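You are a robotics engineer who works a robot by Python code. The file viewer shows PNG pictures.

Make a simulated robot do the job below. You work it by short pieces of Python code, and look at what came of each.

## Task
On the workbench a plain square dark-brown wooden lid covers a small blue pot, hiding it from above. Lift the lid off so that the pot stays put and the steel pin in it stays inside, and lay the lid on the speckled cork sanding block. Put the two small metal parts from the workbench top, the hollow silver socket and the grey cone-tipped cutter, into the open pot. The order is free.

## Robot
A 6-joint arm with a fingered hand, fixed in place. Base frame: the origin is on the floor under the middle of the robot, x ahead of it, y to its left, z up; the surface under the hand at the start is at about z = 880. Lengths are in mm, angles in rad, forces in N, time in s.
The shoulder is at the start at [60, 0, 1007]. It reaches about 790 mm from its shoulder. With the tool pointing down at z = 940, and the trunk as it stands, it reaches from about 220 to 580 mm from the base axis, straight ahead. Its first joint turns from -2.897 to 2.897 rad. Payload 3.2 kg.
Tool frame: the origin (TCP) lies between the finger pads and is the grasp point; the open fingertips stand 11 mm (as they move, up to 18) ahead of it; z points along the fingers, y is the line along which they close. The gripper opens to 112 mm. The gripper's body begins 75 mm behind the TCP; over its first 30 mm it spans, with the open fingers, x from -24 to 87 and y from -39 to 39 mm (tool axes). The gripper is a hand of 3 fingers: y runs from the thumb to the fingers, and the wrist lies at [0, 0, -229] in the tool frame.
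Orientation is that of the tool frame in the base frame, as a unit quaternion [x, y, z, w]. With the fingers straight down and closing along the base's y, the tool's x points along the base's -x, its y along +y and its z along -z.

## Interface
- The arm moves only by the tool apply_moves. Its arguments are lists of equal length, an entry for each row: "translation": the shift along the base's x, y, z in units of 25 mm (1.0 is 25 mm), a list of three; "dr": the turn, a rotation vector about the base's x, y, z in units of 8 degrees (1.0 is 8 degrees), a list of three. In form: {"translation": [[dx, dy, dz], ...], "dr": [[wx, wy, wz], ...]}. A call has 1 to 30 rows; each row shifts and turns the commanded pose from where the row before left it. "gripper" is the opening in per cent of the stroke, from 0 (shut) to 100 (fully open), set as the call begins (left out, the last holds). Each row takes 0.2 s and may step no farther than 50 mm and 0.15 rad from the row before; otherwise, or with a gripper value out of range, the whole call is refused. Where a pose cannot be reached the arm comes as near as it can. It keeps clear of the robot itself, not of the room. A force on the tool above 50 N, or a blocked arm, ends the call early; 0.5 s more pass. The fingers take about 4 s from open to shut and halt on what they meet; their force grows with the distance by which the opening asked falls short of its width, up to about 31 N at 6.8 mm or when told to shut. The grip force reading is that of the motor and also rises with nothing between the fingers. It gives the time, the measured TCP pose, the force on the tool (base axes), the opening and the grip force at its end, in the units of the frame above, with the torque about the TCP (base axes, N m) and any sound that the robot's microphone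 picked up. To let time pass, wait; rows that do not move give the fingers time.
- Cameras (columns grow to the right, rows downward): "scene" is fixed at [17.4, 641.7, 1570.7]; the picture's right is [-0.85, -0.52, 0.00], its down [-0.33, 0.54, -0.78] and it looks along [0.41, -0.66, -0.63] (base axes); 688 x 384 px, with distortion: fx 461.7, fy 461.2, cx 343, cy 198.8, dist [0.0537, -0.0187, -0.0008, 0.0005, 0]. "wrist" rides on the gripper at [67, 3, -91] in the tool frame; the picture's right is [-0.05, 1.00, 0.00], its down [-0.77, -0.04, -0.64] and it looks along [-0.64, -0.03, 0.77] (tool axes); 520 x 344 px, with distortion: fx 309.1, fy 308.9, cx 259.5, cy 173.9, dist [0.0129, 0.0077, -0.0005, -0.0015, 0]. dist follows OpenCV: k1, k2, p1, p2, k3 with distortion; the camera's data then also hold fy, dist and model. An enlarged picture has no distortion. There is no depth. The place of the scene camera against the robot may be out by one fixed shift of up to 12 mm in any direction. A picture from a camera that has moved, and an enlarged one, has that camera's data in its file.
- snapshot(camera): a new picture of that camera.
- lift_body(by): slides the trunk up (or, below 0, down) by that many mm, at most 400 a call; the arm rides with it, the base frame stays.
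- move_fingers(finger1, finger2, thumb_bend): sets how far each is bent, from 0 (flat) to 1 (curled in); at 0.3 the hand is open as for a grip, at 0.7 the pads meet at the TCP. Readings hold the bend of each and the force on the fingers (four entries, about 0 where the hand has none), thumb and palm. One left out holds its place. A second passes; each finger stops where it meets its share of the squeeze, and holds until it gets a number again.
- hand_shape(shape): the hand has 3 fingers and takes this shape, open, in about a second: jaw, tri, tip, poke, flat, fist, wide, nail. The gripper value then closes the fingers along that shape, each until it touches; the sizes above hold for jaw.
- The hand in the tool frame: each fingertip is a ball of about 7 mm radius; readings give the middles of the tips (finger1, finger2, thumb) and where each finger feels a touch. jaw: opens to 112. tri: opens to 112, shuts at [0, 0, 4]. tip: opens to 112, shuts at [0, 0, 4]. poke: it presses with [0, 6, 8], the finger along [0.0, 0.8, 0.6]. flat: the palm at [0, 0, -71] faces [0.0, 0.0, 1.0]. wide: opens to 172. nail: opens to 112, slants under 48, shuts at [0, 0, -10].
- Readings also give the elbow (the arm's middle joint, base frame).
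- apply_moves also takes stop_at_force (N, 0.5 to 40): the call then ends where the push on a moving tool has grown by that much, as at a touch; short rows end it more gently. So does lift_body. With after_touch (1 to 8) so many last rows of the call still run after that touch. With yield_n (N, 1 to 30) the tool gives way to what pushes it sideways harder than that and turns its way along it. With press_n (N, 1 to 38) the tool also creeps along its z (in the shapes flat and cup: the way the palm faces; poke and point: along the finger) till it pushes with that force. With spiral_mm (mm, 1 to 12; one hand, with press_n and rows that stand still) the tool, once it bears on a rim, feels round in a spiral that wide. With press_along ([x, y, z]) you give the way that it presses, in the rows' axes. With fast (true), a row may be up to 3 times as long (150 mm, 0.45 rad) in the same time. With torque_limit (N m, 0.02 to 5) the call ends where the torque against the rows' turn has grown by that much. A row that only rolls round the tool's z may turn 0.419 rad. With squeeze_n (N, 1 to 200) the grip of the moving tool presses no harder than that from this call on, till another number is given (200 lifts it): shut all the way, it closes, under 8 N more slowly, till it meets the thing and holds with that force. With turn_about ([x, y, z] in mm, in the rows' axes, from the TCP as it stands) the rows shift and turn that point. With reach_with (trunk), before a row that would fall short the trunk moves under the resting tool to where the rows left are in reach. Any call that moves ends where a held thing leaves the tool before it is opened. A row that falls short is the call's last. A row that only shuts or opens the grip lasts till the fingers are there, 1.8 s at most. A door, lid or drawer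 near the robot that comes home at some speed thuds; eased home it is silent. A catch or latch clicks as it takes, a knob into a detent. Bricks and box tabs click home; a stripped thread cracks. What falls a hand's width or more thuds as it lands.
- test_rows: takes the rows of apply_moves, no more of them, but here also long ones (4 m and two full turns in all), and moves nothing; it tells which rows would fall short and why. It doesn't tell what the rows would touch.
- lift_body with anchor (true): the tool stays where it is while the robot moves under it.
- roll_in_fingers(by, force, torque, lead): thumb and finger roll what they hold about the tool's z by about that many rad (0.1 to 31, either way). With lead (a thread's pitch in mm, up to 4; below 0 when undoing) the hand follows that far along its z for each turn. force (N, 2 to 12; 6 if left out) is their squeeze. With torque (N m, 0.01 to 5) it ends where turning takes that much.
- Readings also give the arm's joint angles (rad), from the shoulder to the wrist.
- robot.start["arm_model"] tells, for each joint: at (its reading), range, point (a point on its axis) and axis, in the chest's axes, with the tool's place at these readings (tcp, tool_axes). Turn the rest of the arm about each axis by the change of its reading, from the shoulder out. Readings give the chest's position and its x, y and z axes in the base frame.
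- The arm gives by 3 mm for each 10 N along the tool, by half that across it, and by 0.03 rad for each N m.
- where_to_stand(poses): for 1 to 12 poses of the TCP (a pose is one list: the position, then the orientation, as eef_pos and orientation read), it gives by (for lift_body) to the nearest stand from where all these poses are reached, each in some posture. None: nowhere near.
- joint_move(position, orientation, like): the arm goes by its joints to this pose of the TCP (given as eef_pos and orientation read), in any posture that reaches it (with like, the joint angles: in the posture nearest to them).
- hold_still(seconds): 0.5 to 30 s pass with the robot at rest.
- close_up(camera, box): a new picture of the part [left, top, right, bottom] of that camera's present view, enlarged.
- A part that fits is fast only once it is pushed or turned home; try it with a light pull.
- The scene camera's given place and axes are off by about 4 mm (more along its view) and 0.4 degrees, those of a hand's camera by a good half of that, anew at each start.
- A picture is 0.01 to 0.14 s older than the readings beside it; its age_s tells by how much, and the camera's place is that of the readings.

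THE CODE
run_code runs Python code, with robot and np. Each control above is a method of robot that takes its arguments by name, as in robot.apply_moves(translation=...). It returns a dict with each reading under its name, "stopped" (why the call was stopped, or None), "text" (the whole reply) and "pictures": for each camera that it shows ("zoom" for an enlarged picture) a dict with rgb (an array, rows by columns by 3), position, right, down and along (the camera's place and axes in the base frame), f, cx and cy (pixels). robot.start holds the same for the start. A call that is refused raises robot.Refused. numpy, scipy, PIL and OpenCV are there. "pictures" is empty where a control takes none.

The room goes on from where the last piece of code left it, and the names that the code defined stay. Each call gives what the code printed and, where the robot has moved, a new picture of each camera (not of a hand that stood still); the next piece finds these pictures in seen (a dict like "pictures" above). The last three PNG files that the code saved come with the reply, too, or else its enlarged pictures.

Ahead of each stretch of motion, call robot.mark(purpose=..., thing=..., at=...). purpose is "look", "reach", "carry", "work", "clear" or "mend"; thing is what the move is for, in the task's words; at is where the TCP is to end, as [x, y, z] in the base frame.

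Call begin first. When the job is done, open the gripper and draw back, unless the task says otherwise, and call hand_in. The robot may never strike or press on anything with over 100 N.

Request:
begin()

```text
The code runs in /workdir/runs/start0.
clock: 0.0
eef_pos: [345.1, -154.4, 1142.6]
orientation: [0.0, 1.0, 0.0, -0.001]
contact_force: [0.3, 0.1, 0.3]
moment: [0.01, 0.0, -0.01]
gripper_width: 111.9
grasp_force: 0.0
shape: jaw
bend: [0.3, 0.3, 0.3]
finger forces: [0.1, 0.0, 0.0, 0.0, 0.0, 0.0]
fingertips: [[10.3, 61.5, 5.0], [-10.5, 62.9, 5.4], [-0.4, -62.6, 3.5]]
joint angles: [0.497, 0.127, 0.0, 1.283, -0.747, 2.15, -2.813]
elbow: [121.3, -34.2, 1295.0]
trunk travel left (down, up): [-490.0, 100.0]
chest position: [0.2, -0.1, 1006.7]
chest axes: [[1.0, -0.0002, 0.0], [0.0002, 1.0, 0.0], [0.0, 0.0, 1.0]]
at 0 s; pictures: scene, wrist
```

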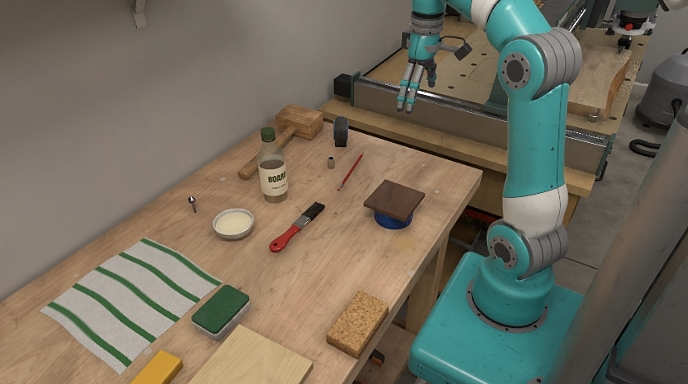

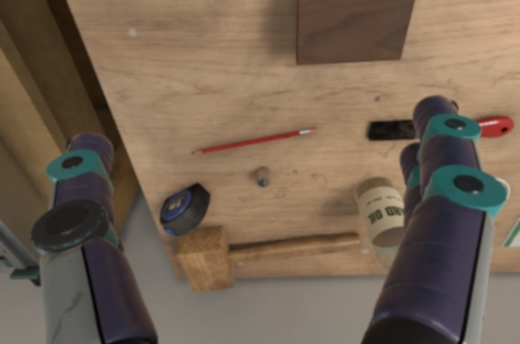

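```python
import numpy as np, cv2
from PIL import Image
S=robot.start
print({k:v for k,v in S.items() if k not in('pictures','text')})
for c,p in S['pictures'].items():
    print(c,{k:v for k,v in p.items() if k!='rgb'})
z1=robot.close_up(camera='scene',box=[350,165,440,240])
z2=robot.close_up(camera='scene',box=[165,180,225,225])
z3=robot.close_up(camera='scene',box=[305,140,365,185])
for z in (z1,z2,z3):
    p=z['pictures']['zoom']; print({k:v for k,v in p.items() if k!='rgb'},p['rgb'].shape)
```

```text
{'stopped': None, 'clock': 0.0, 'eef_pos': [345.1, -154.4, 1142.6], 'orientation': [0.0, 1.0, 0.0, -0.001], 'contact_force': [0.3, 0.1, 0.3], 'moment': [0.01, 0.0, -0.01], 'gripper_width': 111.9, 'grasp_force': 0.0, 'shape': 'jaw', 'bend': [0.3, 0.3, 0.3], 'finger forces': [0.1, 0.0, 0.0, 0.0, 0.0, 0.0], 'fingertips': [[10.3, 61.5, 5.0], [-10.5, 62.9, 5.4], [-0.4, -62.6, 3.5]], 'joint angles': [0.497, 0.127, 0.0, 1.283, -0.747, 2.15, -2.813], 'elbow': [121.3, -34.2, 1295.0], 'trunk travel left (down, up)': [-490.0, 100.0], 'chest position': [0.2, -0.1, 1006.7], 'chest axes': [[1.0, -0.0002, 0.0], [0.0002, 1.0, 0.0], [0.0, 0.0, 1.0]], 'arm_model': {'at': [0.49672, 0.12706, 0.0, 1.28264, -0.74648, 2.15042, -2.81399], 'range': [[-2.86234, 2.86234], [-1.46608, 2.05949], [0.0, 0.0], [0.03491, 2.56563], [-2.86234, 2.86234], [-2.86234, 2.86234], [-3.00197, 3.00197]], 'point': [[60.0, 0.0, -152.2], [60.0, 0.0, 0.1], [69.9, -5.4, 88.1], [122.6, -33.9, 289.1], [190.3, -70.7, 336.0], [344.5, -154.2, 364.5], [344.5, -154.2, 294.5]], 'axis': [[0.0, 0.0, -1.0], [0.4766, 0.8791, 0.0], [0.0, 0.0, 0.0], [0.4766, 0.8791, 0.0], [0.8677, -0.4704, 0.1604], [0.8199, 0.2786, -0.5002], [-0.0001, 0.0001, -1.0]], 'slides': [False, False, False, False, False, False, False], 'tcp': [344.5, -154.2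, 135.8], 'tool_axes': [[-1.0, 0.0002, 0.0001], [0.0002, 1.0, 0.0001], [-0.0001, 0.0001, -1.0]]}}
scene {'position': array([  17.4,  641.7, 1570.7]), 'right': array([-0.8528, -0.5222,  0.    ]), 'down': array([-0.3296,  0.5383, -0.7756]), 'along': array([ 0.4051, -0.6615, -0.6312]), 'f': 461.7, 'cx': 343.0, 'cy': 198.8, 'fy': 461.2, 'dist': array([ 0.0537, -0.0187, -0.0008,  0.0005,  0.    ]), 'model': 'radial', 'age_s': 0.09}
wrist {'position': array([ 277. , -150.9, 1233.7]), 'right': array([4.58e-02, 9.99e-01, 9.00e-04]), 'down': array([ 0.7716, -0.036 ,  0.6351]), 'along': array([ 0.6345, -0.0285, -0.7724]), 'f': 309.1, 'cx': 259.5, 'cy': 173.9, 'fy': 308.9, 'dist': array([ 0.0129,  0.0077, -0.0005, -0.0015,  0.    ]), 'model': 'radial', 'age_s': 0.043}
{'position': array([  17.4,  641.7, 1570.7]), 'right': array([-0.8528, -0.5222,  0.    ]), 'down': array([-0.3296,  0.5383, -0.7756]), 'along': array([ 0.4051, -0.6615, -0.6312]), 'f': 2349.7, 'cx': 80.0, 'cy': 172.2, 'age_s': 0.09} (382, 688, 3)
{'position': array([  17.4,  641.7, 1570.7]), 'right': array([-0.8528, -0.5222,  0.    ]), 'down': array([-0.3296,  0.5383, -0.7756]), 'along': array([ 0.4051, -0.6615, -0.6312]), 'f': 3933.4, 'cx': 1598.0, 'cy': 159.5, 'age_s': 0.09} (382, 688, 3)
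{'position': array([  17.4,  641.7, 1570.7]), 'right': array([-0.8528, -0.5222,  0.    ]), 'down': array([-0.3296,  0.5383, -0.7756]), 'along': array([ 0.4051, -0.6615, -0.6312]), 'f': 3919.0, 'cx': 411.6, 'cy': 499.3, 'age_s': 0.09} (382, 688, 3)
at 0 s; pictures: 002_zoom.png, 003_zoom.png, 004_zoom.png
```

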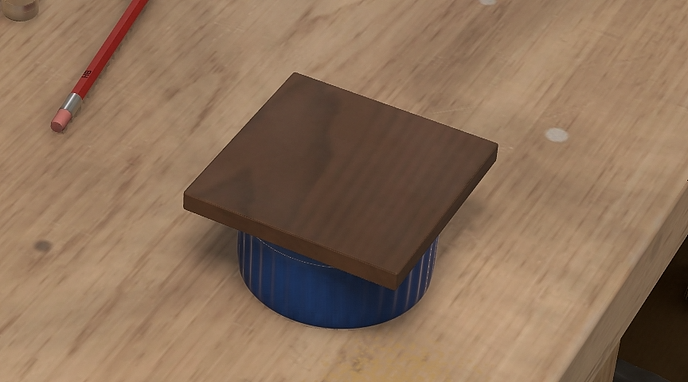

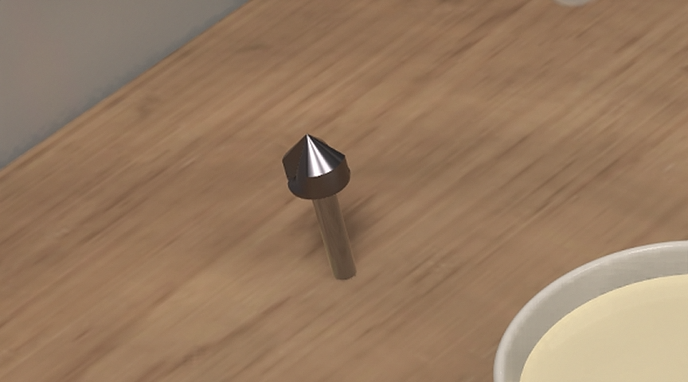

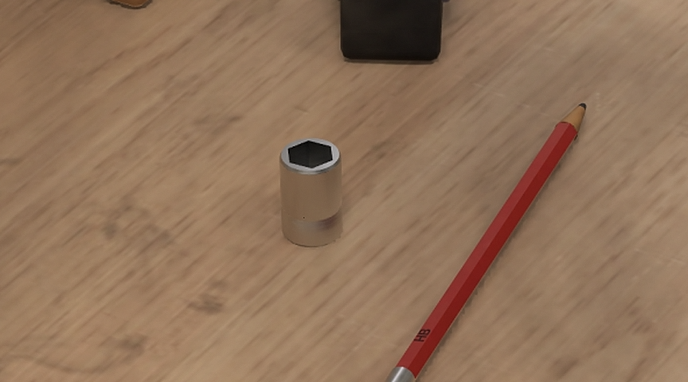

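```python
Z={'lid':z1['pictures']['zoom'],'cut':z2['pictures']['zoom'],'sock':z3['pictures']['zoom']}
def zoom(cam,box,name):
    r=robot.close_up(camera=cam,box=box); p=r['pictures']['zoom']; Z[name]=p; return p
zoom('scene',[305,275,415,370],'cork')
zoom('wrist',[280,0,430,100],'wlid')
zoom('wrist',[220,148,305,205],'wsock')
def ray(p,u,v):
    if 'dist' in p:
        K=np.array([[p['f'],0,p['cx']],[0,p.get('fy',p['f']),p['cy']],[0,0,1.]])
        x,y=cv2.undistortPoints(np.array([[[u,v]]],float),K,np.array(p['dist'],float))[0,0]
    else:
        x,y=(u-p['cx'])/p['f'],(v-p['cy'])/p['f']
    d=np.array(p['along'])+x*np.array(p['right'])+y*np.array(p['down'])
    return np.array(p['position'],float),d/np.linalg.norm(d)
def onz(p,u,v,z):
    o,d=ray(p,u,v); return o+d*(z-o[2])/d[2]
def tri(*obs):
    A=np.zeros((3,3));b=np.zeros(3);R=[]
    for p,u,v in obs:
        o,d=ray(p,u,v);M=np.eye(3)-np.outer(d,d);A+=M;b+=M@o;R.append((o,M))
    X=np.linalg.solve(A,b); return X,[round(float(np.linalg.norm(M@(X-o))),1) for o,M in R]
def proj(p,X):
    d=np.array(X,float)-p['position']; x=d@p['right']/(d@p['along']); y=d@p['down']/(d@p['along'])
    if 'dist' in p:
        k1,k2,p1,p2,k3=p['dist'];r2=x*x+y*y;s=1+k1*r2+k2*r2*r2+k3*r2**3
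        x,y=x*s+2*p1*x*y+p2*(r2+2*x*x),y*s+p1*(r2+2*y*y)+2*p2*x*y
    return np.array([p['cx']+p['f']*x,p['cy']+p.get('fy',p['f'])*y])
np.set_printoptions(precision=1,suppress=True)
```

```text
at 0 s; pictures: 005_zoom.png, 006_zoom.png, 007_zoom.png
```

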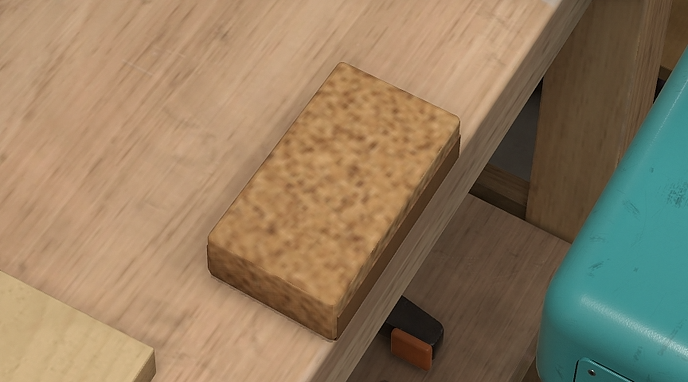

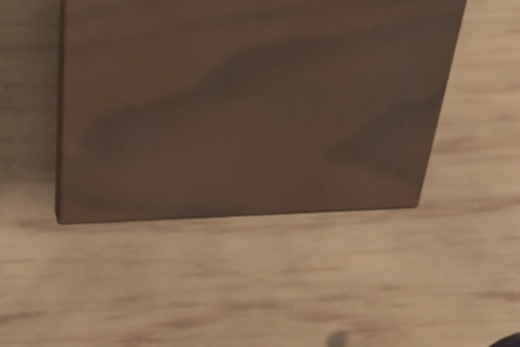

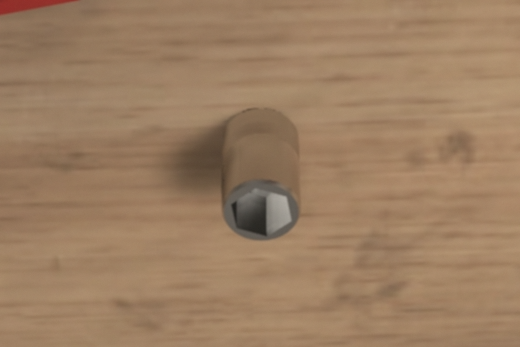

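```python
SC=S['pictures']['scene'];W0=S['pictures']['wrist']
print('sock top',tri((Z['sock'],310.5,154),(Z['wsock'],261,211)))
print('lid far -y',tri((Z['lid'],295,72),(Z['wlid'],61,223)))
print('lid far +y',tri((Z['lid'],184,193),(Z['wlid'],418,206)))
print('knot',tri((Z['lid'],42,246),(Z['wlid'],337,340)))
print('pencil tip',tri((Z['sock'],585,103),(W0,192,153)))
print('eraser',tri((Z['lid'],57,127),(W0,316,129)))
print('white spot',tri((Z['lid'],556,135),(W0,132,33)))
for z in (915,920,925,930):
    c=[onz(Z['lid'],u,v,z) for u,v in [(295,72),(184,193),(397,275),(498,144)]]
    print(z,np.array(c)[:,:2].tolist(),[np.linalg.norm(c[i]-c[i-1]).round(1) for i in range(4)],np.mean(c,0))
print('cut base',onz(Z['cut'],344,272,880))
print('sock base',onz(Z['sock'],312,230,880))
for u,v in [(208,272),(336,341),(460,150)]: print('cork base',onz(Z['cork'],u,v,880))
for z in (905,910):
  for u,v in [(207,238),(335,308),(461,118),(341,61)]: print('cork top',onz(Z['cork'],u,v,z))
print('pot front',onz(Z['lid'],335,328,880))
print('bottle',onz(SC,276,196,880), 'dish',onz(SC,234,228,880))
```

```text
sock top (array([ 543.8, -158.7,  924.3]), [2.0, 2.0])
lid far -y (array([ 377.3, -121.1,  948.8]), [4.6, 4.6])
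lid far +y (array([379.2, -26. , 945.1]), [4.0, 4.0])
knot (array([444.7, -18.9, 891.3]), [3.3, 3.3])
pencil tip (array([ 502.5, -248.1,  906.9]), [3.2, 3.2])
eraser (array([480.3, -89.2, 896.6]), [3.1, 3.1])
white spot (array([ 349.5, -325. ,  801.8]), [35.5, 35.5])
915 [[391.35920220306093, -161.02078438197395], [391.90850392624884, -56.9369158116823], [289.1190779434749, -56.65336726718181], [288.7371550679267, -160.5203062692416]] [np.float64(102.6), np.float64(104.1), np.float64(102.8), np.float64(103.9)] [ 340.3 -108.8  915. ]
920 [[388.5075993190967, -154.89968643792963], [389.05271237579706, -51.60950300238164], [287.0471008354722, -51.328116639858536], [286.66809028930896, -154.4030246902479]] [np.float64(101.8), np.float64(103.3), np.float64(102.0), np.float64(103.1)] [ 337.8 -103.1  920. ]
925 [[385.6559964351326, -148.7785884938853], [386.1969208253453, -46.28209019308099], [284.9751237274695, -46.00286601253515], [284.59902551069126, -148.28574311125408]] [np.float64(101.1), np.float64(102.5), np.float64(101.2), np.float64(102.3)] [335.4 -97.3 925. ]
930 [[382.80439355116835, -142.65749054984087], [383.34112927489343, -40.95467738378045], [282.9031466194668, -40.677615385211766], [282.52996073207356, -142.16846153226038]] [np.float64(100.3), np.float64(101.7), np.float64(100.4), np.float64(101.5)] [332.9 -91.6 930. ]
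cut base [723.1 134.7 880. ]
sock base [ 554.5 -177.3  880. ]
cork base [281.7 264.7 880. ]
cork base [219.2 264.5 880. ]
cork base [219.5 152.9 880. ]
cork top [281.3 265.  905. ]
cork top [219.6 265.7 905. ]
cork top [219.6 155.1 905. ]
cork top [280.6 154.9 905. ]
cork top [279.3 267.9 910. ]
cork top [218.1 268.5 910. ]
cork top [218.1 158.7 910. ]
cork top [278.6 158.6 910. ]
pot front [311.5 -48.8 880. ]
bottle [602.5  -7.7 880. ] dish [611.5 129.4 880. ]
at 0 s; pictures: none, as the robot has not moved
```

```python
p=zoom('scene',[370,55,480,120],'hand')
from scipy.spatial.transform import Rotation as Rot
R0=Rot.from_quat(S['orientation']).as_matrix()
for t in S['fingertips']:
    X=np.array(S['eef_pos'])+R0@np.array(t); print(X,proj(p,X))
zoom('wrist',[180,100,330,180],'wpen')
zoom('scene',[300,110,490,230],'mid')
```

```text
[ 334.8  -92.9 1137.6] [210.  340.6]
[ 355.6  -91.5 1137.2] [150.9 327.4]
[ 345.5 -217.  1139.1] [335.3 184.9]
at 0 s; pictures: 008_zoom.png, 009_zoom.png, 010_zoom.png
```

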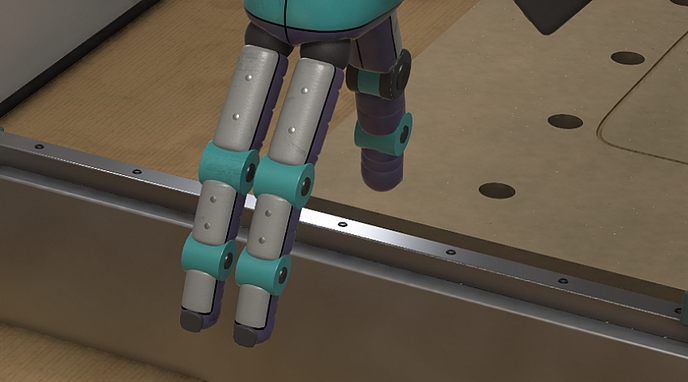

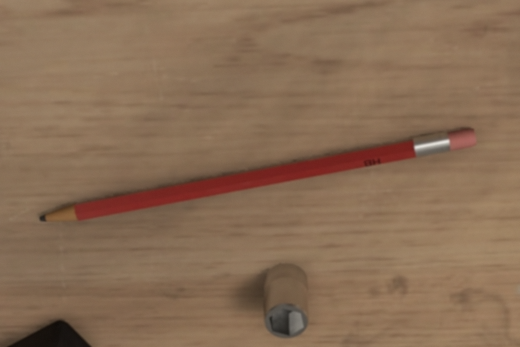

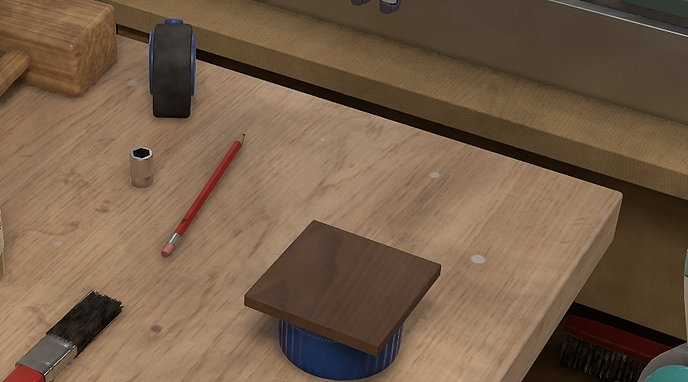

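```python
from scipy.optimize import least_squares
def corr(p,par,Rt=None):
    # par: shift(3), rot(3) ; for wrist in camera's own axes
    q=dict(p); B=np.array([p['right'],p['down'],p['along']]).T
    B2=B@Rot.from_rotvec(par[3:6]).as_matrix()
    q['position']=np.array(p['position'])+B@par[:3]
    q['right'],q['down'],q['along']=B2.T
    return q
def is_scene(p): return abs(p['position'][1]-641.7)<0.2
pts={ # name: (obs, z prior or None)
 'sock':([(Z['sock'],310.5,154),(Z['wsock'],261,211)],None),
 'l1':([(Z['lid'],295,72),(Z['wlid'],61,223)],None),
 'l2':([(Z['lid'],184,193),(Z['wlid'],418,206)],None),
 'knot':([(Z['lid'],42,246),(Z['wlid'],337,340)],0),
 'ptip':([(Z['sock'],585,103),(Z['wpen'],39,218)],3.5),
 'eras':([(Z['lid'],57,127),(Z['wpen'],476,136)],3.5),
 'spot':([(Z['mid'],434.5,175),(W0,132,33)],0),
}
known=[(Z['hand'],253,326,np.array([334.8,-92.9,1137.6])),(Z['hand'],199,313,np.array([355.6,-91.5,1137.2])),(Z['hand'],381,171,np.array([345.5,-217,1139.1]))]
def bundle(ztab_sd=4):
    names=list(pts)
    x0=np.concatenate([np.zeros(12),[880]]+[tri(*pts[n][0])[0] for n in names])
    def res(x):
        r=list(x[:3]/8)+list(x[3:6]/0.005)+list(x[6:9]/2)+list(x[9:12]/0.003)+[(x[12]-880)/ztab_sd]
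        for i,n in enumerate(names):
            X=x[13+3*i:16+3*i]
            for p,u,v in pts[n][0]:
                q=corr(p,x[:6] if is_scene(p) else x[6:12])
                dist=np.linalg.norm(X-q['position'])
                r+=list((proj(q,X)-[u,v])/p['f']*dist/0.6)
            if pts[n][1] is not None: r.append((X[2]-x[12]-pts[n][1])/0.5)
        for p,u,v,X in known:
            q=corr(p,x[:6] if is_scene(p) else x[6:12]); dist=np.linalg.norm(X-q['position'])
            r+=list((proj(q,X)-[u,v])/p['f']*dist/1.5)
        r.append((x[13+3*names.index('l1')+2]-x[13+3*names.index('l2')+2])/0.5)
        return np.array(r)
    s=least_squares(res,x0,x_scale=np.r_[[1]*3,[.001]*3,[1]*3,[.001]*3,np.ones(len(x0)-12)])
    x=s.x; print('cost',2*s.cost,'scene',x[:3],np.degrees(x[3:6]).round(2).tolist(),'wrist',x[6:9],np.degrees(x[9:12]).round(2).tolist(),'table',x[12])
    P={n:x[13+3*i:16+3*i] for i,n in enumerate(names)}
    for n in P: print(n,P[n])
    return x,P
XB,P=bundle()
def C(p): return corr(p,XB[:6] if is_scene(p) else XB[6:12])
zt=XB[12]
z=P['l1'][2]
c=[onz(C(Z['lid']),u,v,z) for u,v in [(295,72),(184,193),(397,275),(498,144)]]
print(np.array(c),[np.linalg.norm(c[i]-c[i-1]).round(1) for i in range(4)],np.mean(c,0))
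print('cut base',onz(C(Z['cut']),344,272,zt))
print('sock base',onz(C(Z['sock']),312,230,zt))
for u,v in [(208,272),(336,341),(460,150)]: print('cork base',onz(C(Z['cork']),u,v,zt))
```

```text
cost 8.035407433236772 scene [-7.6  1.9  2.5] [-0.18, -0.39, -0.24] wrist [-0.5  1.3 -0.7] [-0.02, -0.06, 0.09] table 880.6266059960421
sock [ 562.6 -160.2  907.8]
l1 [ 388.2 -119.5  936.1]
l2 [388.3 -20.7 935.9]
knot [455.5 -13.9 880.5]
ptip [ 523.6 -257.7  884.2]
eras [493.4 -85.3 884.2]
spot [ 366.3 -292.1  880.6]
[[ 388.5 -119.9  936.1]
 [ 388.5  -20.4  936.1]
 [ 289.9  -21.   936.1]
 [ 290.2 -120.3  936.1]] [np.float64(98.4), np.float64(99.5), np.float64(98.6), np.float64(99.3)] [339.3 -70.4 936.1]
cut base [727.5 150.1 880.6]
sock base [ 562.1 -159.5  880.6]
cork base [289.  275.1 880.6]
cork base [227.1 274.4 880.6]
cork base [228.1 163.9 880.6]
at 0 s; pictures: none, as the robot has not moved
```

```python
def onx(p,u,v,x):
    o,d=ray(p,u,v); return o+d*(x-o[0])/d[0]
def height(p,u,v,xy):
    o,d=ray(p,u,v); t=((np.array(xy)-o[:2])@d[:2])/(d[:2]@d[:2]); return o+t*d
H=C(Z['hand'])
for u,v in [(308,186),(283,274)]: print('joint cap',onx(H,u,v,324)-S['eef_pos'])
for u,v in [(325,45),(283,182),(262,268),(253,326)]: print('f1',onx(H,u,v,334.8)-S['eef_pos'])
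print('lid bottom',height(C(Z['lid']),184,208,(388.5,-20.4)),height(C(Z['lid']),396,290,(289.9,-21)))
print('pot bottom',[onz(C(Z['lid']),u,v,zt) for u,v in [(335,328),(246,287),(280,316),(390,319),(426,290)]])
print('cut tip',height(C(Z['cut']),308,135,(727.5,150.1)))
print('cut rim',[height(C(Z['cut']),u,v,(727.5,150.1)) for u,v in [(283,162),(346,153),(288,185),(350,175),(331,265),(355,265)]])
print('cork top',height(C(Z['cork']),207,238,(289,275.1)),height(C(Z['cork']),335,308,(227.1,274.4)),height(C(Z['cork']),461,118,(228.1,163.9)))
b=onz(C(SC),276,195,zt);print('bottle',b,height(C(SC),267,130,b[:2]))
print('dish',onz(C(SC),234,228,zt))
print('wall',onz(C(Z['cut']),0,168,zt),onz(C(Z['cut']),250,0,zt))
zoom('scene',[178,188,210,218],'cut2')
zoom('scene',[365,195,425,235],'pot')
zoom('scene',[140,100,340,260],'far')
```

```text
joint cap [-21.1  56.8  44.8]
joint cap [-21.1  69.5  20. ]
f1 [-10.3  28.9  78.2]
f1 [-10.3  51.3  41.1]
f1 [-10.3  61.2  15.5]
f1 [-10.3  63.8  -4.1]
lid bottom [388.3 -20.5 927.8] [289.6 -21.1 927.9]
pot bottom [array([320.7, -34.9, 880.6]), array([365.5, -37.7, 880.6]), array([344.2, -29.1, 880.6]), array([303.3, -52.3, 880.6]), array([298.2, -77.3, 880.6])]
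cut tip [727.4 149.9 927.5]
cut rim [array([731.7, 156.2, 921. ]), array([722.7, 143.4, 919. ]), array([731.9, 156.5, 913.3]), array([723. , 143.8, 911.7]), array([729. , 152.3, 884. ]), array([725.6, 147.5, 882. ])]
cork top [288.9 275.  904.9] [227.9 274.8 904.3] [228.9 164.3 903.1]
bottle [611.1   5.3 880.6] [ 612.8    6.9 1058.3]
dish [616.9 143.9 880.6]
wall [840.1 168.7 880.6] [839.5  78.  880.6]
at 0 s; pictures: 011_zoom.png, 012_zoom.png, 013_zoom.png
```

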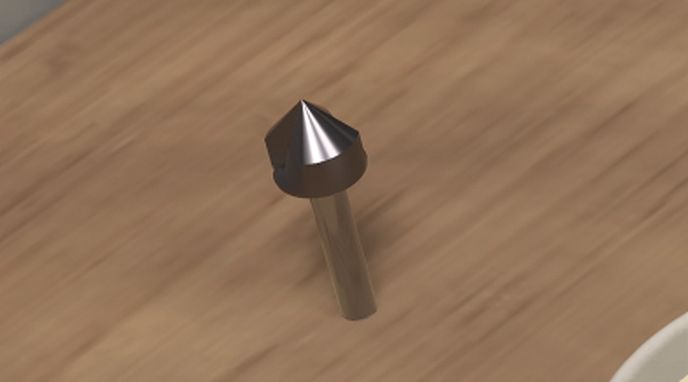

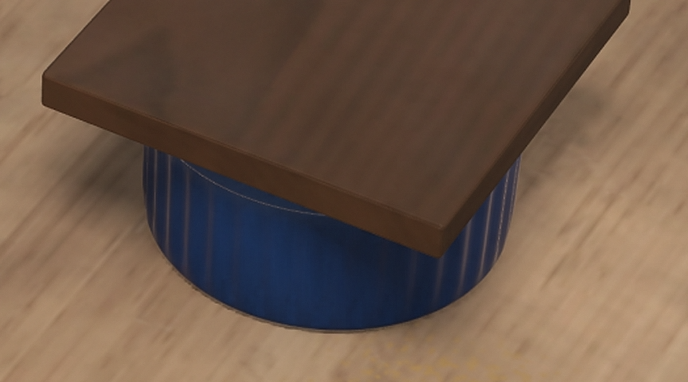

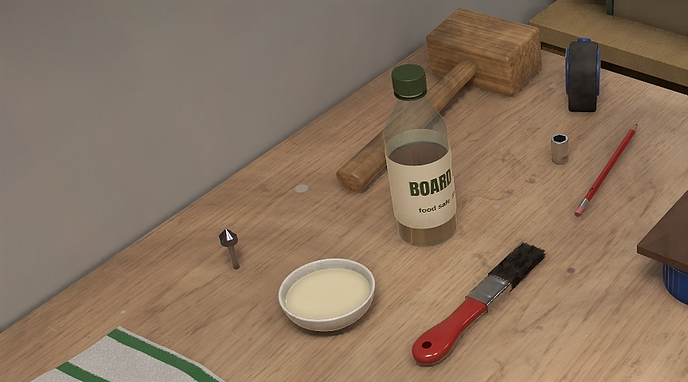

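```python
from scipy.spatial.transform import Slerp
from scipy.interpolate import PchipInterpolator
last=dict(S)
Rdown=Rot.from_quat([0,1,0,0])
def ori(yaw,tilt=0,az=0):
    # yaw about base z from the start attitude; then lean so that the fingers point toward azimuth az
    a=np.radians(az); ax=np.array([np.sin(a),-np.cos(a),0])
    return Rot.from_rotvec(ax*np.radians(tilt))*Rot.from_euler('z',yaw,degrees=True)*Rdown
def plan(way,step=30,rstep=0.13,start=None,nmin=2,ease=True):
    p0,r0=start if start else (np.array(last['eef_pos'],float),Rot.from_quat(last['orientation']))
    Ps=[p0]+[np.array(w[0],float) for w in way]; Rs=[r0]
    for w in way: Rs.append(w[1] if w[1] is not None else Rs[-1])
    L=[max(np.linalg.norm(Ps[i+1]-Ps[i])/step,(Rs[i+1]*Rs[i].inv()).magnitude()/rstep,1e-3) for i in range(len(way))]
    T=np.r_[0,np.cumsum(L)]
    fp=PchipInterpolator(T,np.array(Ps)); fr=Slerp(T,Rot.concatenate(Rs))
    n=max(nmin,int(np.ceil(T[-1]))+(2 if ease else 0))
    while True:
        w=np.ones(n)
        if ease and n>=5: w[0]=w[-1]=0.35; w[1]=w[-2]=0.75
        elif ease and n>=3: w[0]=w[-1]=0.6
        s=np.minimum(np.r_[0,np.cumsum(w)]/w.sum()*T[-1],T[-1])
        pp=fp(s); rr=fr(s)
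        tr=np.diff(pp,axis=0); dr=np.array([(rr[i+1]*rr[i].inv()).as_rotvec() for i in range(n)])
        if np.linalg.norm(tr,axis=1).max()<48 and np.linalg.norm(dr,axis=1).max()<0.147: break
        n+=1
    return dict(translation=(tr/25).tolist(),dr=(np.degrees(dr)/8).tolist())
def show(r):
    global last
    if 'eef_pos' in r: last=r
    print(r['text']); return r
def go(way,step=30,rstep=0.13,nmin=2,ease=True,**kw):
    return show(robot.apply_moves(**plan(way,step,rstep,nmin=nmin,ease=ease),**kw))
Rl=ori(-90)
print(robot.test_rows(**plan([([339.3,-70.4,975],Rl)]))['text'])
print(robot.test_rows(**plan([([339.3,-70.4,975],Rl),([339.3,-70.4,933],Rl),([339.3,-70.4,975],Rl),([258.3,219.5,950],Rl),([258.3,219.5,909],Rl)],step=45,rstep=.145,ease=False))['text'])
for tilt in (35,40,45,50,55):
    R=ori(-180+12.7,tilt,12.7)
    print(tilt,robot.where_to_stand(poses=[[727.5,150,917]+R.as_quat().tolist()])['text'])
for tilt in (0,10):
    R=ori(-180-17.7,tilt,-17.7)
    print(tilt,robot.where_to_stand(poses=[[562.5,-160,903]+R.as_quat().tolist(),[562.5,-160,945]+R.as_quat().tolist()])['text'])
```

```text
every row is in reach
fingertips at the last pose, as now bent (base frame): [[401.0, -60.0, 970.0], [401.0, -80.0, 970.0], [276.0, -70.0, 971.0]]
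every row is in reach
fingertips at the last pose, as now bent (base frame): [[320.0, 230.0, 904.0], [320.0, 210.0, 904.0], [195.0, 220.0, 905.0]]
35 by: None
40 by: None
45 by: 0.0
50 by: 0.0
55 by: 0.0
0 by: 100.0
10 by: 100.0
at 0 s; pictures: scene, wrist
```

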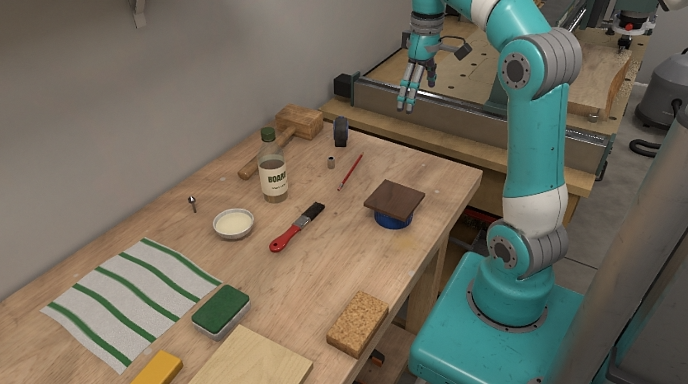

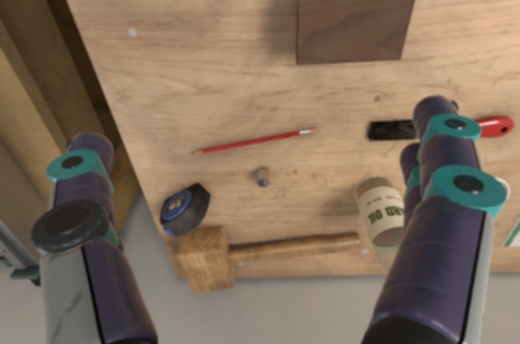

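```python
robot.mark(purpose='reach',thing='dark-brown wooden lid',at=[339.3,-70.4,933])
r=go([([339.3,-70.4,975],Rl)],gripper=100)
```

```text
clock: 3.5
eef_pos: [338.4, -69.0, 974.2]
orientation: [0.709, 0.705, -0.001, 0.001]
contact_force: [-0.5, -0.3, 0.3]
moment: [0.0, 0.02, -0.03]
gripper_width: 111.9
grasp_force: 0.1
shape: jaw
bend: [0.3, 0.3, 0.3]
finger forces: [0.0, 0.0, 0.0, 0.0, 0.1, 0.0]
fingertips: [[10.3, 61.5, 5.0], [-10.5, 62.9, 5.4], [-0.4, -62.6, 3.5]]
joint angles: [0.241, 0.028, 0.0, 2.054, -0.347, 1.243, -0.578]
elbow: [102.3, -8.1, 1304.1]
joints allow a turn about the tool's z of: [3.491, -2.269]
trunk travel left (down, up): [-490.0, 100.0]
chest position: [0.0, -0.0, 1006.7]
chest axes: [[1.0, 0.0, 0.0002], [0.0, 1.0, -0.0001], [-0.0002, 0.0001, 1.0]]
at 4 s; pictures: scene, wrist
```

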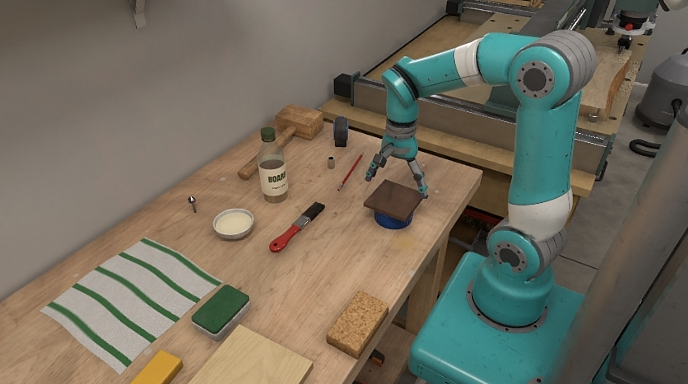

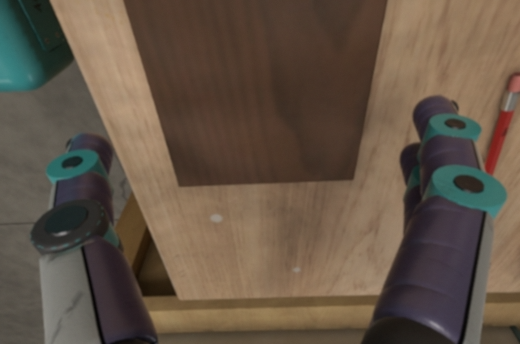

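```python
W1=seen['wrist']
for u,v in [(178.5,186),(354,179),(125,0),(387,0)]: print(onz(C(W1),u,v,936.1),onz(W1,u,v,936.1))
p=zoom('wrist',[160,150,380,295],'w1')
p=zoom('scene',[350,140,450,215],'hand2')
def tips(r):
    R=Rot.from_quat(r['orientation']); return np.array(r['eef_pos'])+R.apply(np.array(r['fingertips']))
print([proj(C(p),t) for t in tips(last)])
```

```text
[ 289.5 -117.   936.1] [ 290.8 -115.3  936.1]
[ 388.  -117.2  936.1] [ 388.2 -115.3  936.1]
[290.4 -24.1 936.1] [291.4 -23.5 936.1]
[387.6 -29.1 936.1] [387.6 -28.2 936.1]
[array([182.6, 201.3]), array([203.9, 176.2]), array([462.8, 283.2])]
at 4 s; pictures: 026_zoom.png, 027_zoom.png
```

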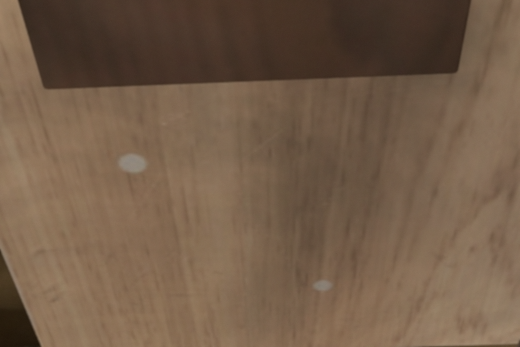

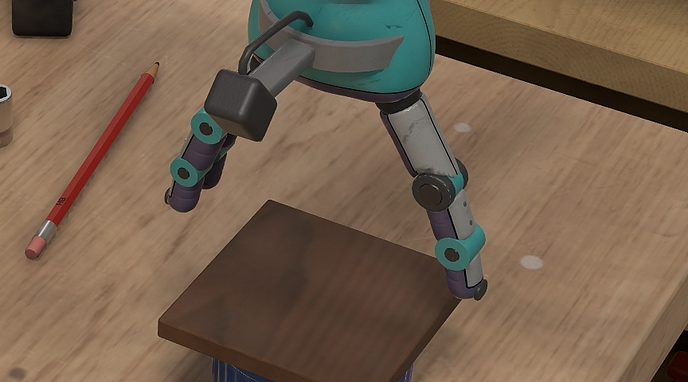

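```python
pts['l1'][0].append((Z['w1'],459,72))
pts['l4']=([(Z['lid'],498,144),(Z['w1'],44,89)],None)
pts['spot'][0].append((Z['w1'],322,285.5))
pts['spot2']=([(Z['lid'],556,135),(Z['w1'],132,163)],0)
T=tips(last)
known+= [(Z['hand2'],182,198,T[0]),(Z['hand2'],463,284,T[2])]
XB,P=bundle();zt=XB[12]
z=np.mean([P[k][2] for k in('l1','l2','l4')])
c=[onz(C(Z['lid']),u,v,z) for u,v in [(295,72),(184,193),(397,275),(498,144)]]
print(np.array(c),[np.linalg.norm(c[i]-c[i-1]).round(1) for i in range(4)],np.mean(c,0))
print('cut base',onz(C(Z['cut']),344,272,zt))
print('sock base',onz(C(Z['sock']),312,230,zt))
for u,v in [(208,272),(336,341),(460,150)]: print('cork base',onz(C(Z['cork']),u,v,zt))
```

```text
cost 11.583325852395651 scene [-7.8  2.6  0.1] [-0.16, -0.43, -0.17] wrist [-0.1  2.  -1. ] [0.02, 0.01, 0.1] table 880.6416757335038
sock [ 563.1 -159.3  907.9]
l1 [ 388.7 -118.7  935.9]
l2 [388.7 -19.7 935.8]
knot [455.9 -12.8 880.5]
ptip [ 524.1 -257.   884.2]
eras [493.9 -84.4 884.2]
spot [ 366.5 -291.4  880.6]
l4 [ 289.9 -118.4  936.4]
spot2 [ 292.9 -206.5  880.7]
[[ 388.7 -118.9  936.1]
 [ 388.7  -19.3  936.1]
 [ 289.9  -19.7  936.1]
 [ 290.1 -119.1  936.1]] [np.float64(98.6), np.float64(99.6), np.float64(98.8), np.float64(99.4)] [339.3 -69.3 936.1]
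cut base [728.8 151.1 880.6]
sock base [ 562.7 -158.8  880.6]
cork base [289.2 276.9 880.6]
cork base [227.1 276.2 880.6]
cork base [228.1 165.6 880.6]
at 4 s; pictures: none, as the robot has not moved
```

```python
r=go([([339.4,-69.3,933.5],Rl)],step=15)
if r['stopped'] is None and np.linalg.norm(r['contact_force'])<2:
    r=show(robot.apply_moves(translation=[[0,0,0]],dr=[[0,0,0]],gripper=0,squeeze_n=10))
zoom('scene',[350,160,450,235],'g1')
```

```text
clock: 4.8
eef_pos: [339.1, -70.9, 934.6]
orientation: [0.705, 0.709, 0.0, 0.002]
contact_force: [0.1, 0.3, -0.7]
moment: [0.01, 0.02, 0.04]
gripper_width: 111.9
grasp_force: 0.0
shape: jaw
bend: [0.3, 0.3, 0.3]
finger forces: [0.0, 0.0, 0.0, 0.0, 0.1, 0.0]
fingertips: [[10.3, 61.5, 5.0], [-10.5, 62.9, 5.4], [-0.4, -62.6, 3.5]]
joint angles: [0.244, 0.094, 0.0, 2.145, -0.286, 1.054, -0.529]
elbow: [120.9, -13.3, 1296.7]
joints allow a turn about the tool's z of: [3.491, -2.443]
trunk travel left (down, up): [-490.0, 100.0]
chest position: [0.2, -0.1, 1006.7]
chest axes: [[1.0, 0.0, 0.0], [0.0, 1.0, -0.0001], [0.0, 0.0001, 1.0]]
clock: 6.2
eef_pos: [339.0, -70.9, 935.1]
orientation: [0.705, 0.709, 0.0, 0.002]
contact_force: [-1.0, -0.2, -0.1]
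mean force: [-0.06, 0.15, 0.36]
moment: [0.0, 0.0, 0.0]
gripper_width: 98.6
grasp_force: 10.0
shape: jaw
bend: [0.36, 0.36, 0.35]
finger forces: [3.9, 4.1, 0.1, 0.0, 8.4, 0.0]
fingertips: [[10.0, 54.4, 4.7], [-9.4, 53.5, 4.8], [0.2, -55.3, 3.5]]
touch: [[8.9, 49.6, 4.3], [-9.9, 50.2, 5.5], [0.5, -50.4, 0.9]]
joint angles: [0.244, 0.093, 0.0, 2.143, -0.286, 1.056, -0.531]
elbow: [119.9, -16.0, 1298.3]
joints allow a turn about the tool's z of: [3.491, -2.443]
trunk travel left (down, up): [-490.0, 100.0]
chest position: [0.1, -0.1, 1006.7]
chest axes: [[1.0, 0.0, 0.0001], [0.0, 1.0, -0.0001], [-0.0001, 0.0001, 1.0]]
at 6 s; pictures: scene, wrist, 030_zoom.png
```

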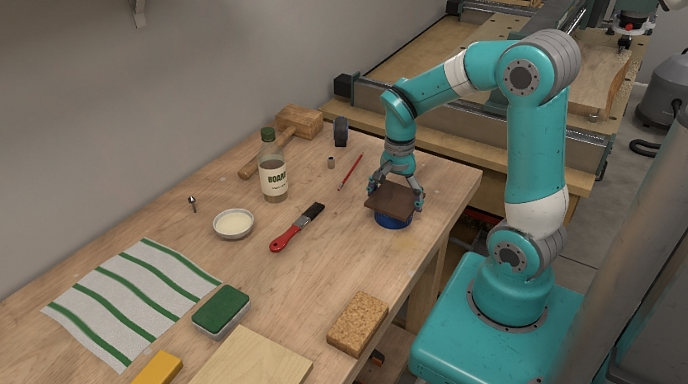

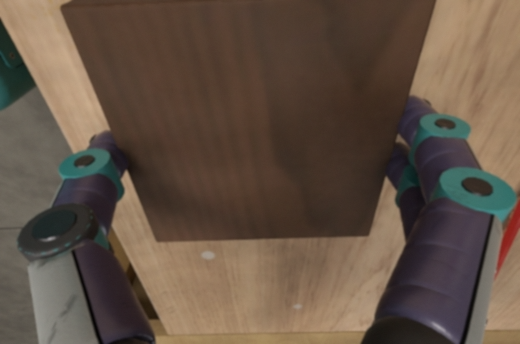

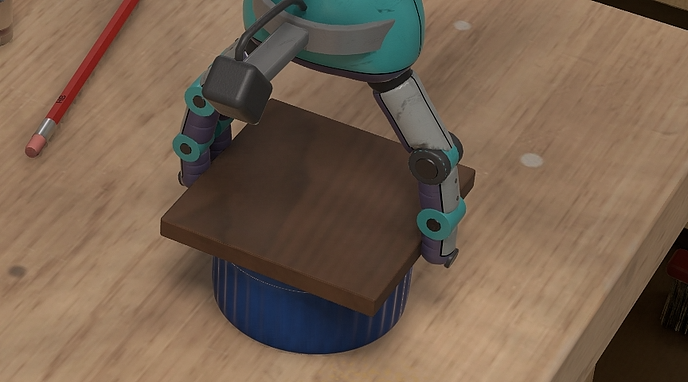

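```python
robot.mark(purpose='carry',thing='dark-brown wooden lid',at=[258.5,219.6,912])
r=go([([339.0,-70.9,978],Rl)],step=12)
zoom('scene',[345,150,455,235],'g2')
```

```text
clock: 7.7
eef_pos: [339.7, -70.1, 978.2]
orientation: [0.705, 0.709, 0.001, -0.002]
contact_force: [0.8, 0.5, -0.6]
moment: [0.0, -0.01, 0.02]
gripper_width: 97.9
grasp_force: 10.1
shape: jaw
bend: [0.36, 0.36, 0.35]
finger forces: [4.4, 4.5, 0.0, 0.1, 8.8, 0.0]
fingertips: [[10.0, 54.4, 4.7], [-9.4, 53.5, 4.8], [0.2, -55.3, 3.5]]
touch: [[9.7, 50.0, 5.5], [-10.0, 49.7, 4.5], [0.1, -49.0, 1.1]]
joint angles: [0.25, 0.033, 0.0, 2.037, -0.347, 1.265, -0.607]
elbow: [101.5, -10.8, 1301.6]
joints allow a turn about the tool's z of: [3.491, -2.269]
trunk travel left (down, up): [-490.0, 100.0]
chest position: [0.2, -0.1, 1006.7]
chest axes: [[1.0, 0.0, 0.0], [0.0, 1.0, -0.0001], [0.0, 0.0001, 1.0]]
at 8 s; pictures: scene, wrist, 033_zoom.png
```

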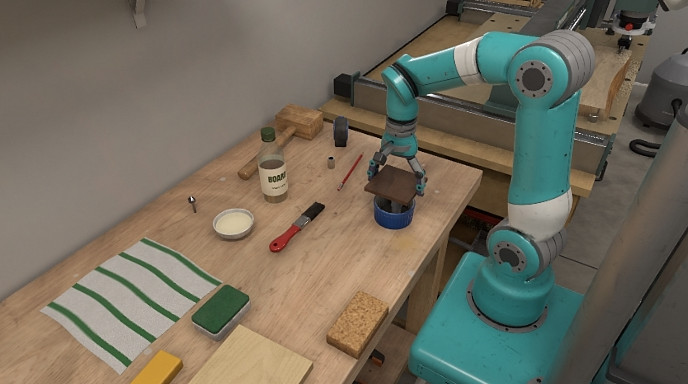

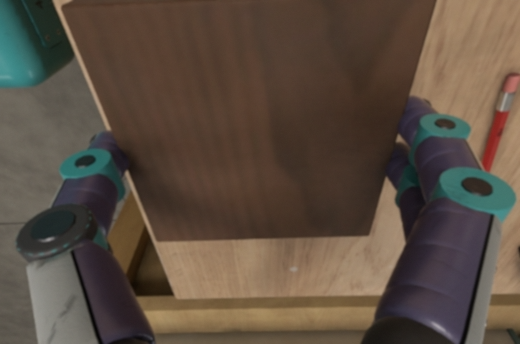

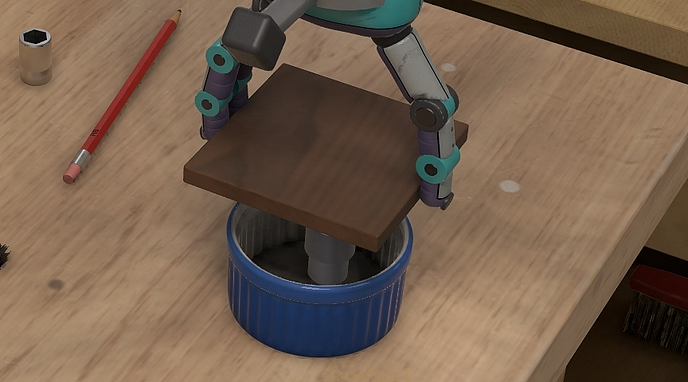

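```python
p=zoom('scene',[372,192,418,230],'pin1')
im=p['rgb'].astype(float)/255
Image.fromarray((np.clip(im**0.55,0,1)*255).astype('uint8')).resize((1376,764),Image.LANCZOS).save('pin1.png')
q=C(Z['g2'])
for u,v in [(328,284),(328,273),(329,262),(329,248),(306,240),(354,248),(308,268),(348,272)]:
    print((u,v),height(q,u,v,(339.3,-69.3)),onz(q,u,v,885))
```

```text
(328, 284) [333.5 -71.8 893.2] [337.3 -80.6 885. ]
(328, 273) [334.  -71.6 900.3] [341.1 -88.1 885. ]
(329, 262) [334.  -71.6 907.5] [344.5 -96.  885. ]
(329, 248) [334.6 -71.4 916.4] [ 349.5 -105.9  885. ]
(306, 240) [345.  -66.7 920.1] [ 362.5 -105.4  885. ]
(354, 248) [323.4 -75.9 918. ] [ 338.7 -112.6  885. ]
(308, 268) [343.1 -67.6 902.4] [351.5 -86.3 885. ]
(348, 272) [325.  -75.3 902.4] [332.9 -94.1 885. ]
at 8 s; pictures: pin1.png
```

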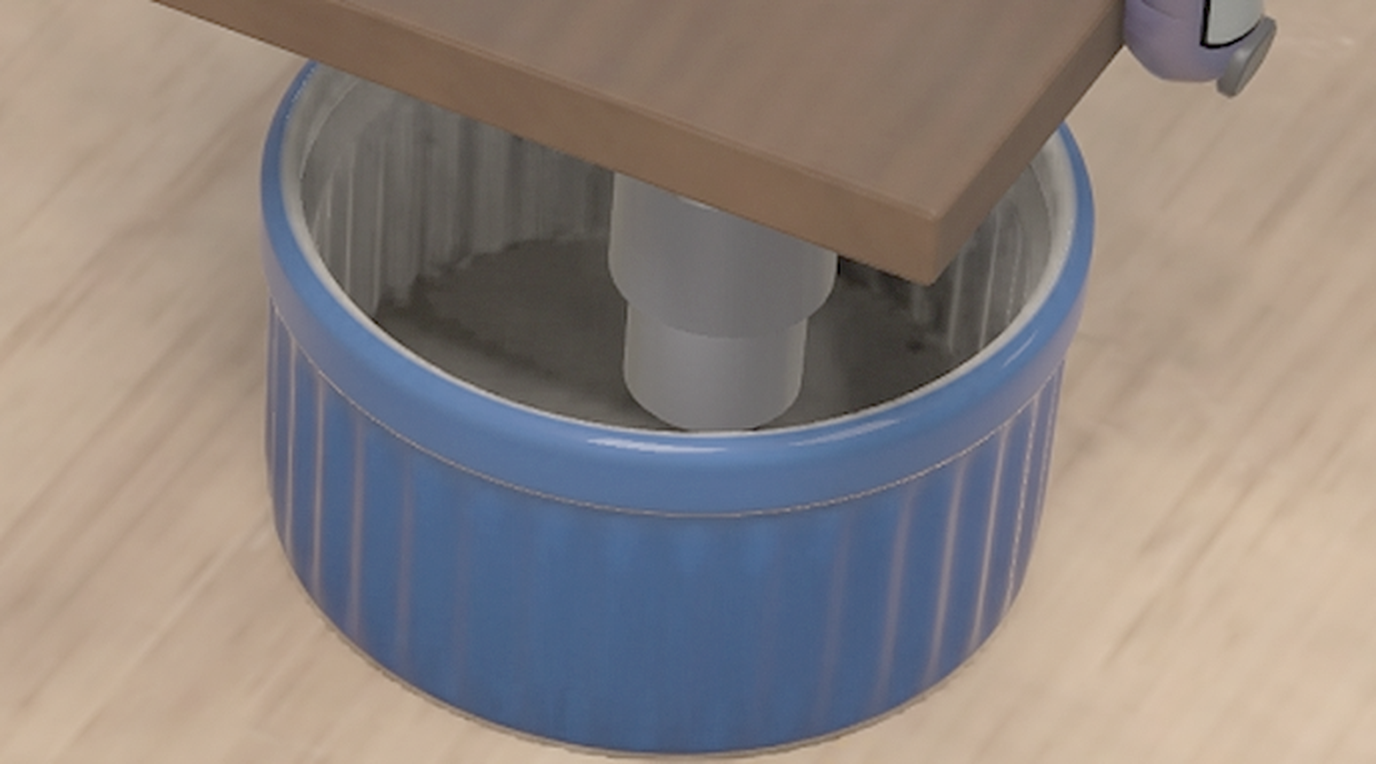

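```python
r=go([([268,186,966],Rl),([258.6,219.6,922],Rl)],step=32)
zoom('scene',[300,250,430,370],'g3')
p=zoom('scene',[370,185,420,230],'pot2')
```

```text
clock: 10.8
eef_pos: [256.5, 219.9, 920.5]
orientation: [0.709, 0.705, -0.001, 0.0]
contact_force: [0.0, 0.8, 0.0]
moment: [0.02, 0.01, -0.03]
gripper_width: 97.9
grasp_force: 9.5
shape: jaw
bend: [0.36, 0.36, 0.35]
finger forces: [4.4, 4.4, 0.1, 0.1, 8.8, 0.0]
fingertips: [[10.0, 54.4, 4.7], [-9.4, 53.5, 4.8], [0.2, -55.3, 3.5]]
touch: [[9.3, 50.4, 4.1], [-10.1, 49.8, 5.0], [0.5, -50.1, 1.4]]
joint angles: [-0.836, 0.148, 0.0, 2.135, -0.269, 1.005, 0.574]
elbow: [113.1, 59.2, 1295.1]
joints allow a turn about the tool's z of: [2.443, -3.491]
trunk travel left (down, up): [-490.0, 100.0]
chest position: [0.2, -0.1, 1006.7]
chest axes: [[1.0, 0.0, 0.0], [0.0, 1.0, 0.0], [0.0, 0.0, 1.0]]
at 11 s; pictures: scene, wrist, 037_zoom.png, 038_zoom.png
```

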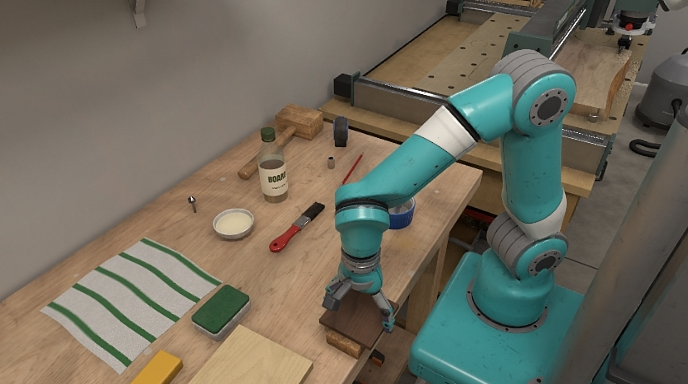

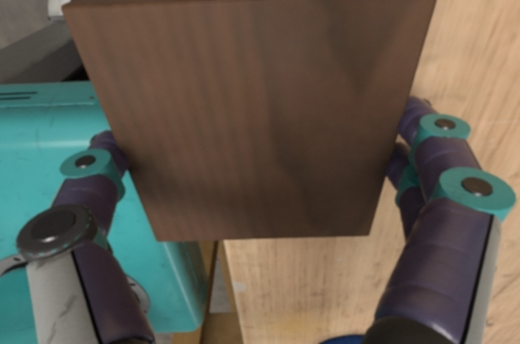

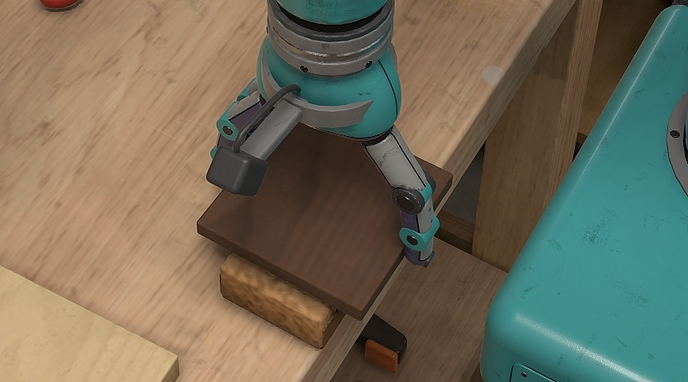

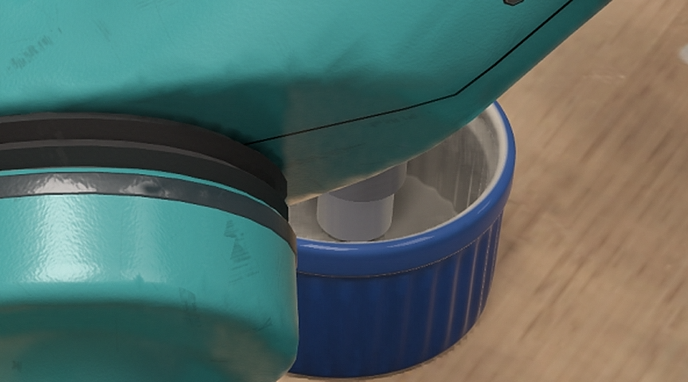

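```python
q=C(Z['g3'])
print([onz(q,u,v,921.5) for u,v in [(197,222),(362,309),(453,174)]])
r=go([([258.6,219.6,914.5],Rl),([258.6,219.6,908],Rl)],step=2.0,ease=False,stop_at_force=2.0)
zoom('scene',[310,280,410,365],'g4')
```

```text
[array([308. , 268.9, 921.5]), array([209.3, 268.5, 921.5]), array([208.1, 170.4, 921.5])]
clock: 12.1
eef_pos: [261.7, 219.9, 918.1]
orientation: [0.709, 0.705, -0.001, 0.001]
contact_force: [-0.2, -0.7, 0.3]
moment: [0.04, -0.06, -0.02]
gripper_width: 97.9
grasp_force: 10.5
shape: jaw
bend: [0.36, 0.36, 0.35]
finger forces: [4.2, 4.2, 0.1, 0.0, 8.7, 0.1]
fingertips: [[10.0, 54.4, 4.7], [-9.4, 53.5, 4.8], [0.2, -55.3, 3.5]]
touch: [[9.3, 50.1, 4.5], [-9.9, 49.9, 5.5], [-0.4, -49.7, 0.5]]
joint angles: [-0.831, 0.155, 0.0, 2.135, -0.265, 0.997, 0.571]
elbow: [113.2, 58.2, 1296.4]
joints allow a turn about the tool's z of: [2.443, -3.491]
trunk travel left (down, up): [-490.0, 100.0]
chest position: [0.1, -0.0, 1006.7]
chest axes: [[1.0, 0.0, 0.0001], [0.0, 1.0, -0.0001], [-0.0001, 0.0001, 1.0]]
stopped in row 4: the force on the tool changed by as much as was asked; the commanded pose now lies on the row's line, as far along as the tool got
at 12 s; pictures: scene, wrist, 041_zoom.png
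```

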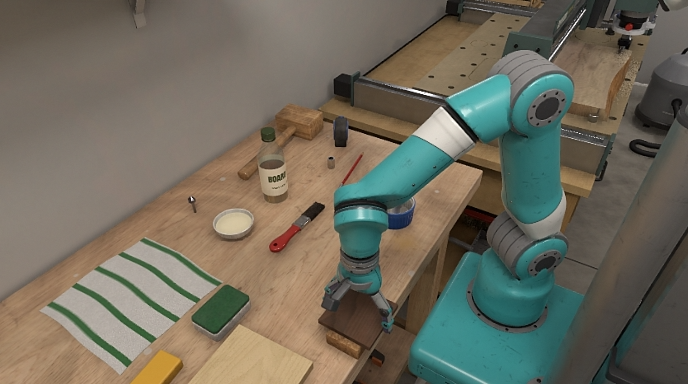

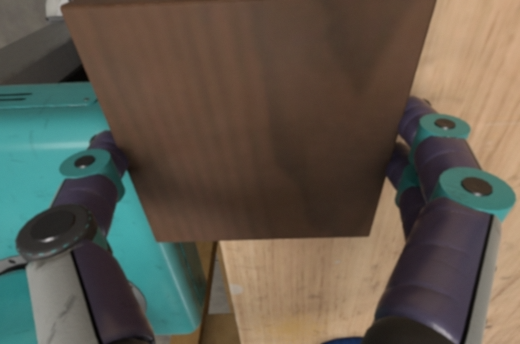

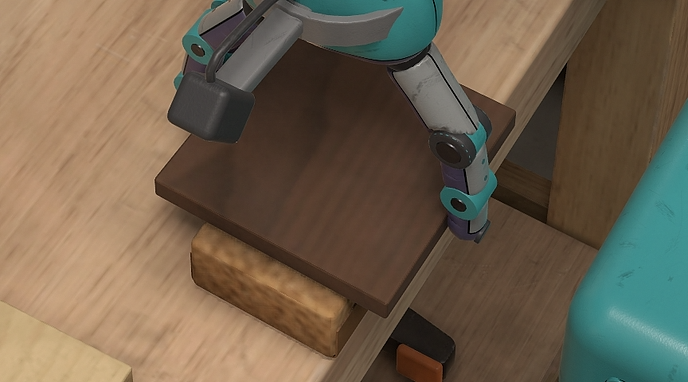

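```python
def rel(rows,**kw):
    rows=np.array(rows,float)
    return show(robot.apply_moves(translation=(rows/25).tolist(),dr=np.zeros_like(rows).tolist(),**kw))
r=rel([[-0.8,0,-2.2],[-0.8,0,-2],[-0.4,0,-1.6],[0,0,-1.2],[0,0,-1.0],[0,0,0],[0,0,0]],stop_at_force=4.0)
zoom('scene',[310,280,410,365],'g5')
```

```text
clock: 13.1
eef_pos: [261.0, 219.4, 919.0]
orientation: [0.709, 0.705, -0.001, 0.0]
contact_force: [0.1, 0.3, -1.4]
moment: [0.0, 0.0, 0.01]
gripper_width: 97.9
grasp_force: 10.0
shape: jaw
bend: [0.36, 0.36, 0.35]
finger forces: [4.6, 4.6, 0.1, 0.0, 9.2, 0.1]
fingertips: [[10.0, 54.4, 4.7], [-9.4, 53.5, 4.8], [0.2, -55.3, 3.5]]
touch: [[10.1, 49.7, 4.8], [-10.0, 50.5, 5.0], [0.0, -49.7, -0.2]]
joint angles: [-0.833, 0.154, 0.0, 2.138, -0.265, 0.995, 0.571]
elbow: [113.2, 58.2, 1296.4]
joints allow a turn about the tool's z of: [2.443, -3.491]
trunk travel left (down, up): [-490.0, 100.0]
chest position: [0.2, -0.0, 1006.6]
chest axes: [[1.0, 0.0, 0.0], [0.0, 1.0, -0.0001], [0.0, 0.0001, 1.0]]
stopped in row 3: the force on the tool changed by as much as was asked; the commanded pose now lies on the row's line, as far along as the tool got
at 13 s; pictures: scene, wrist, 044_zoom.png
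```

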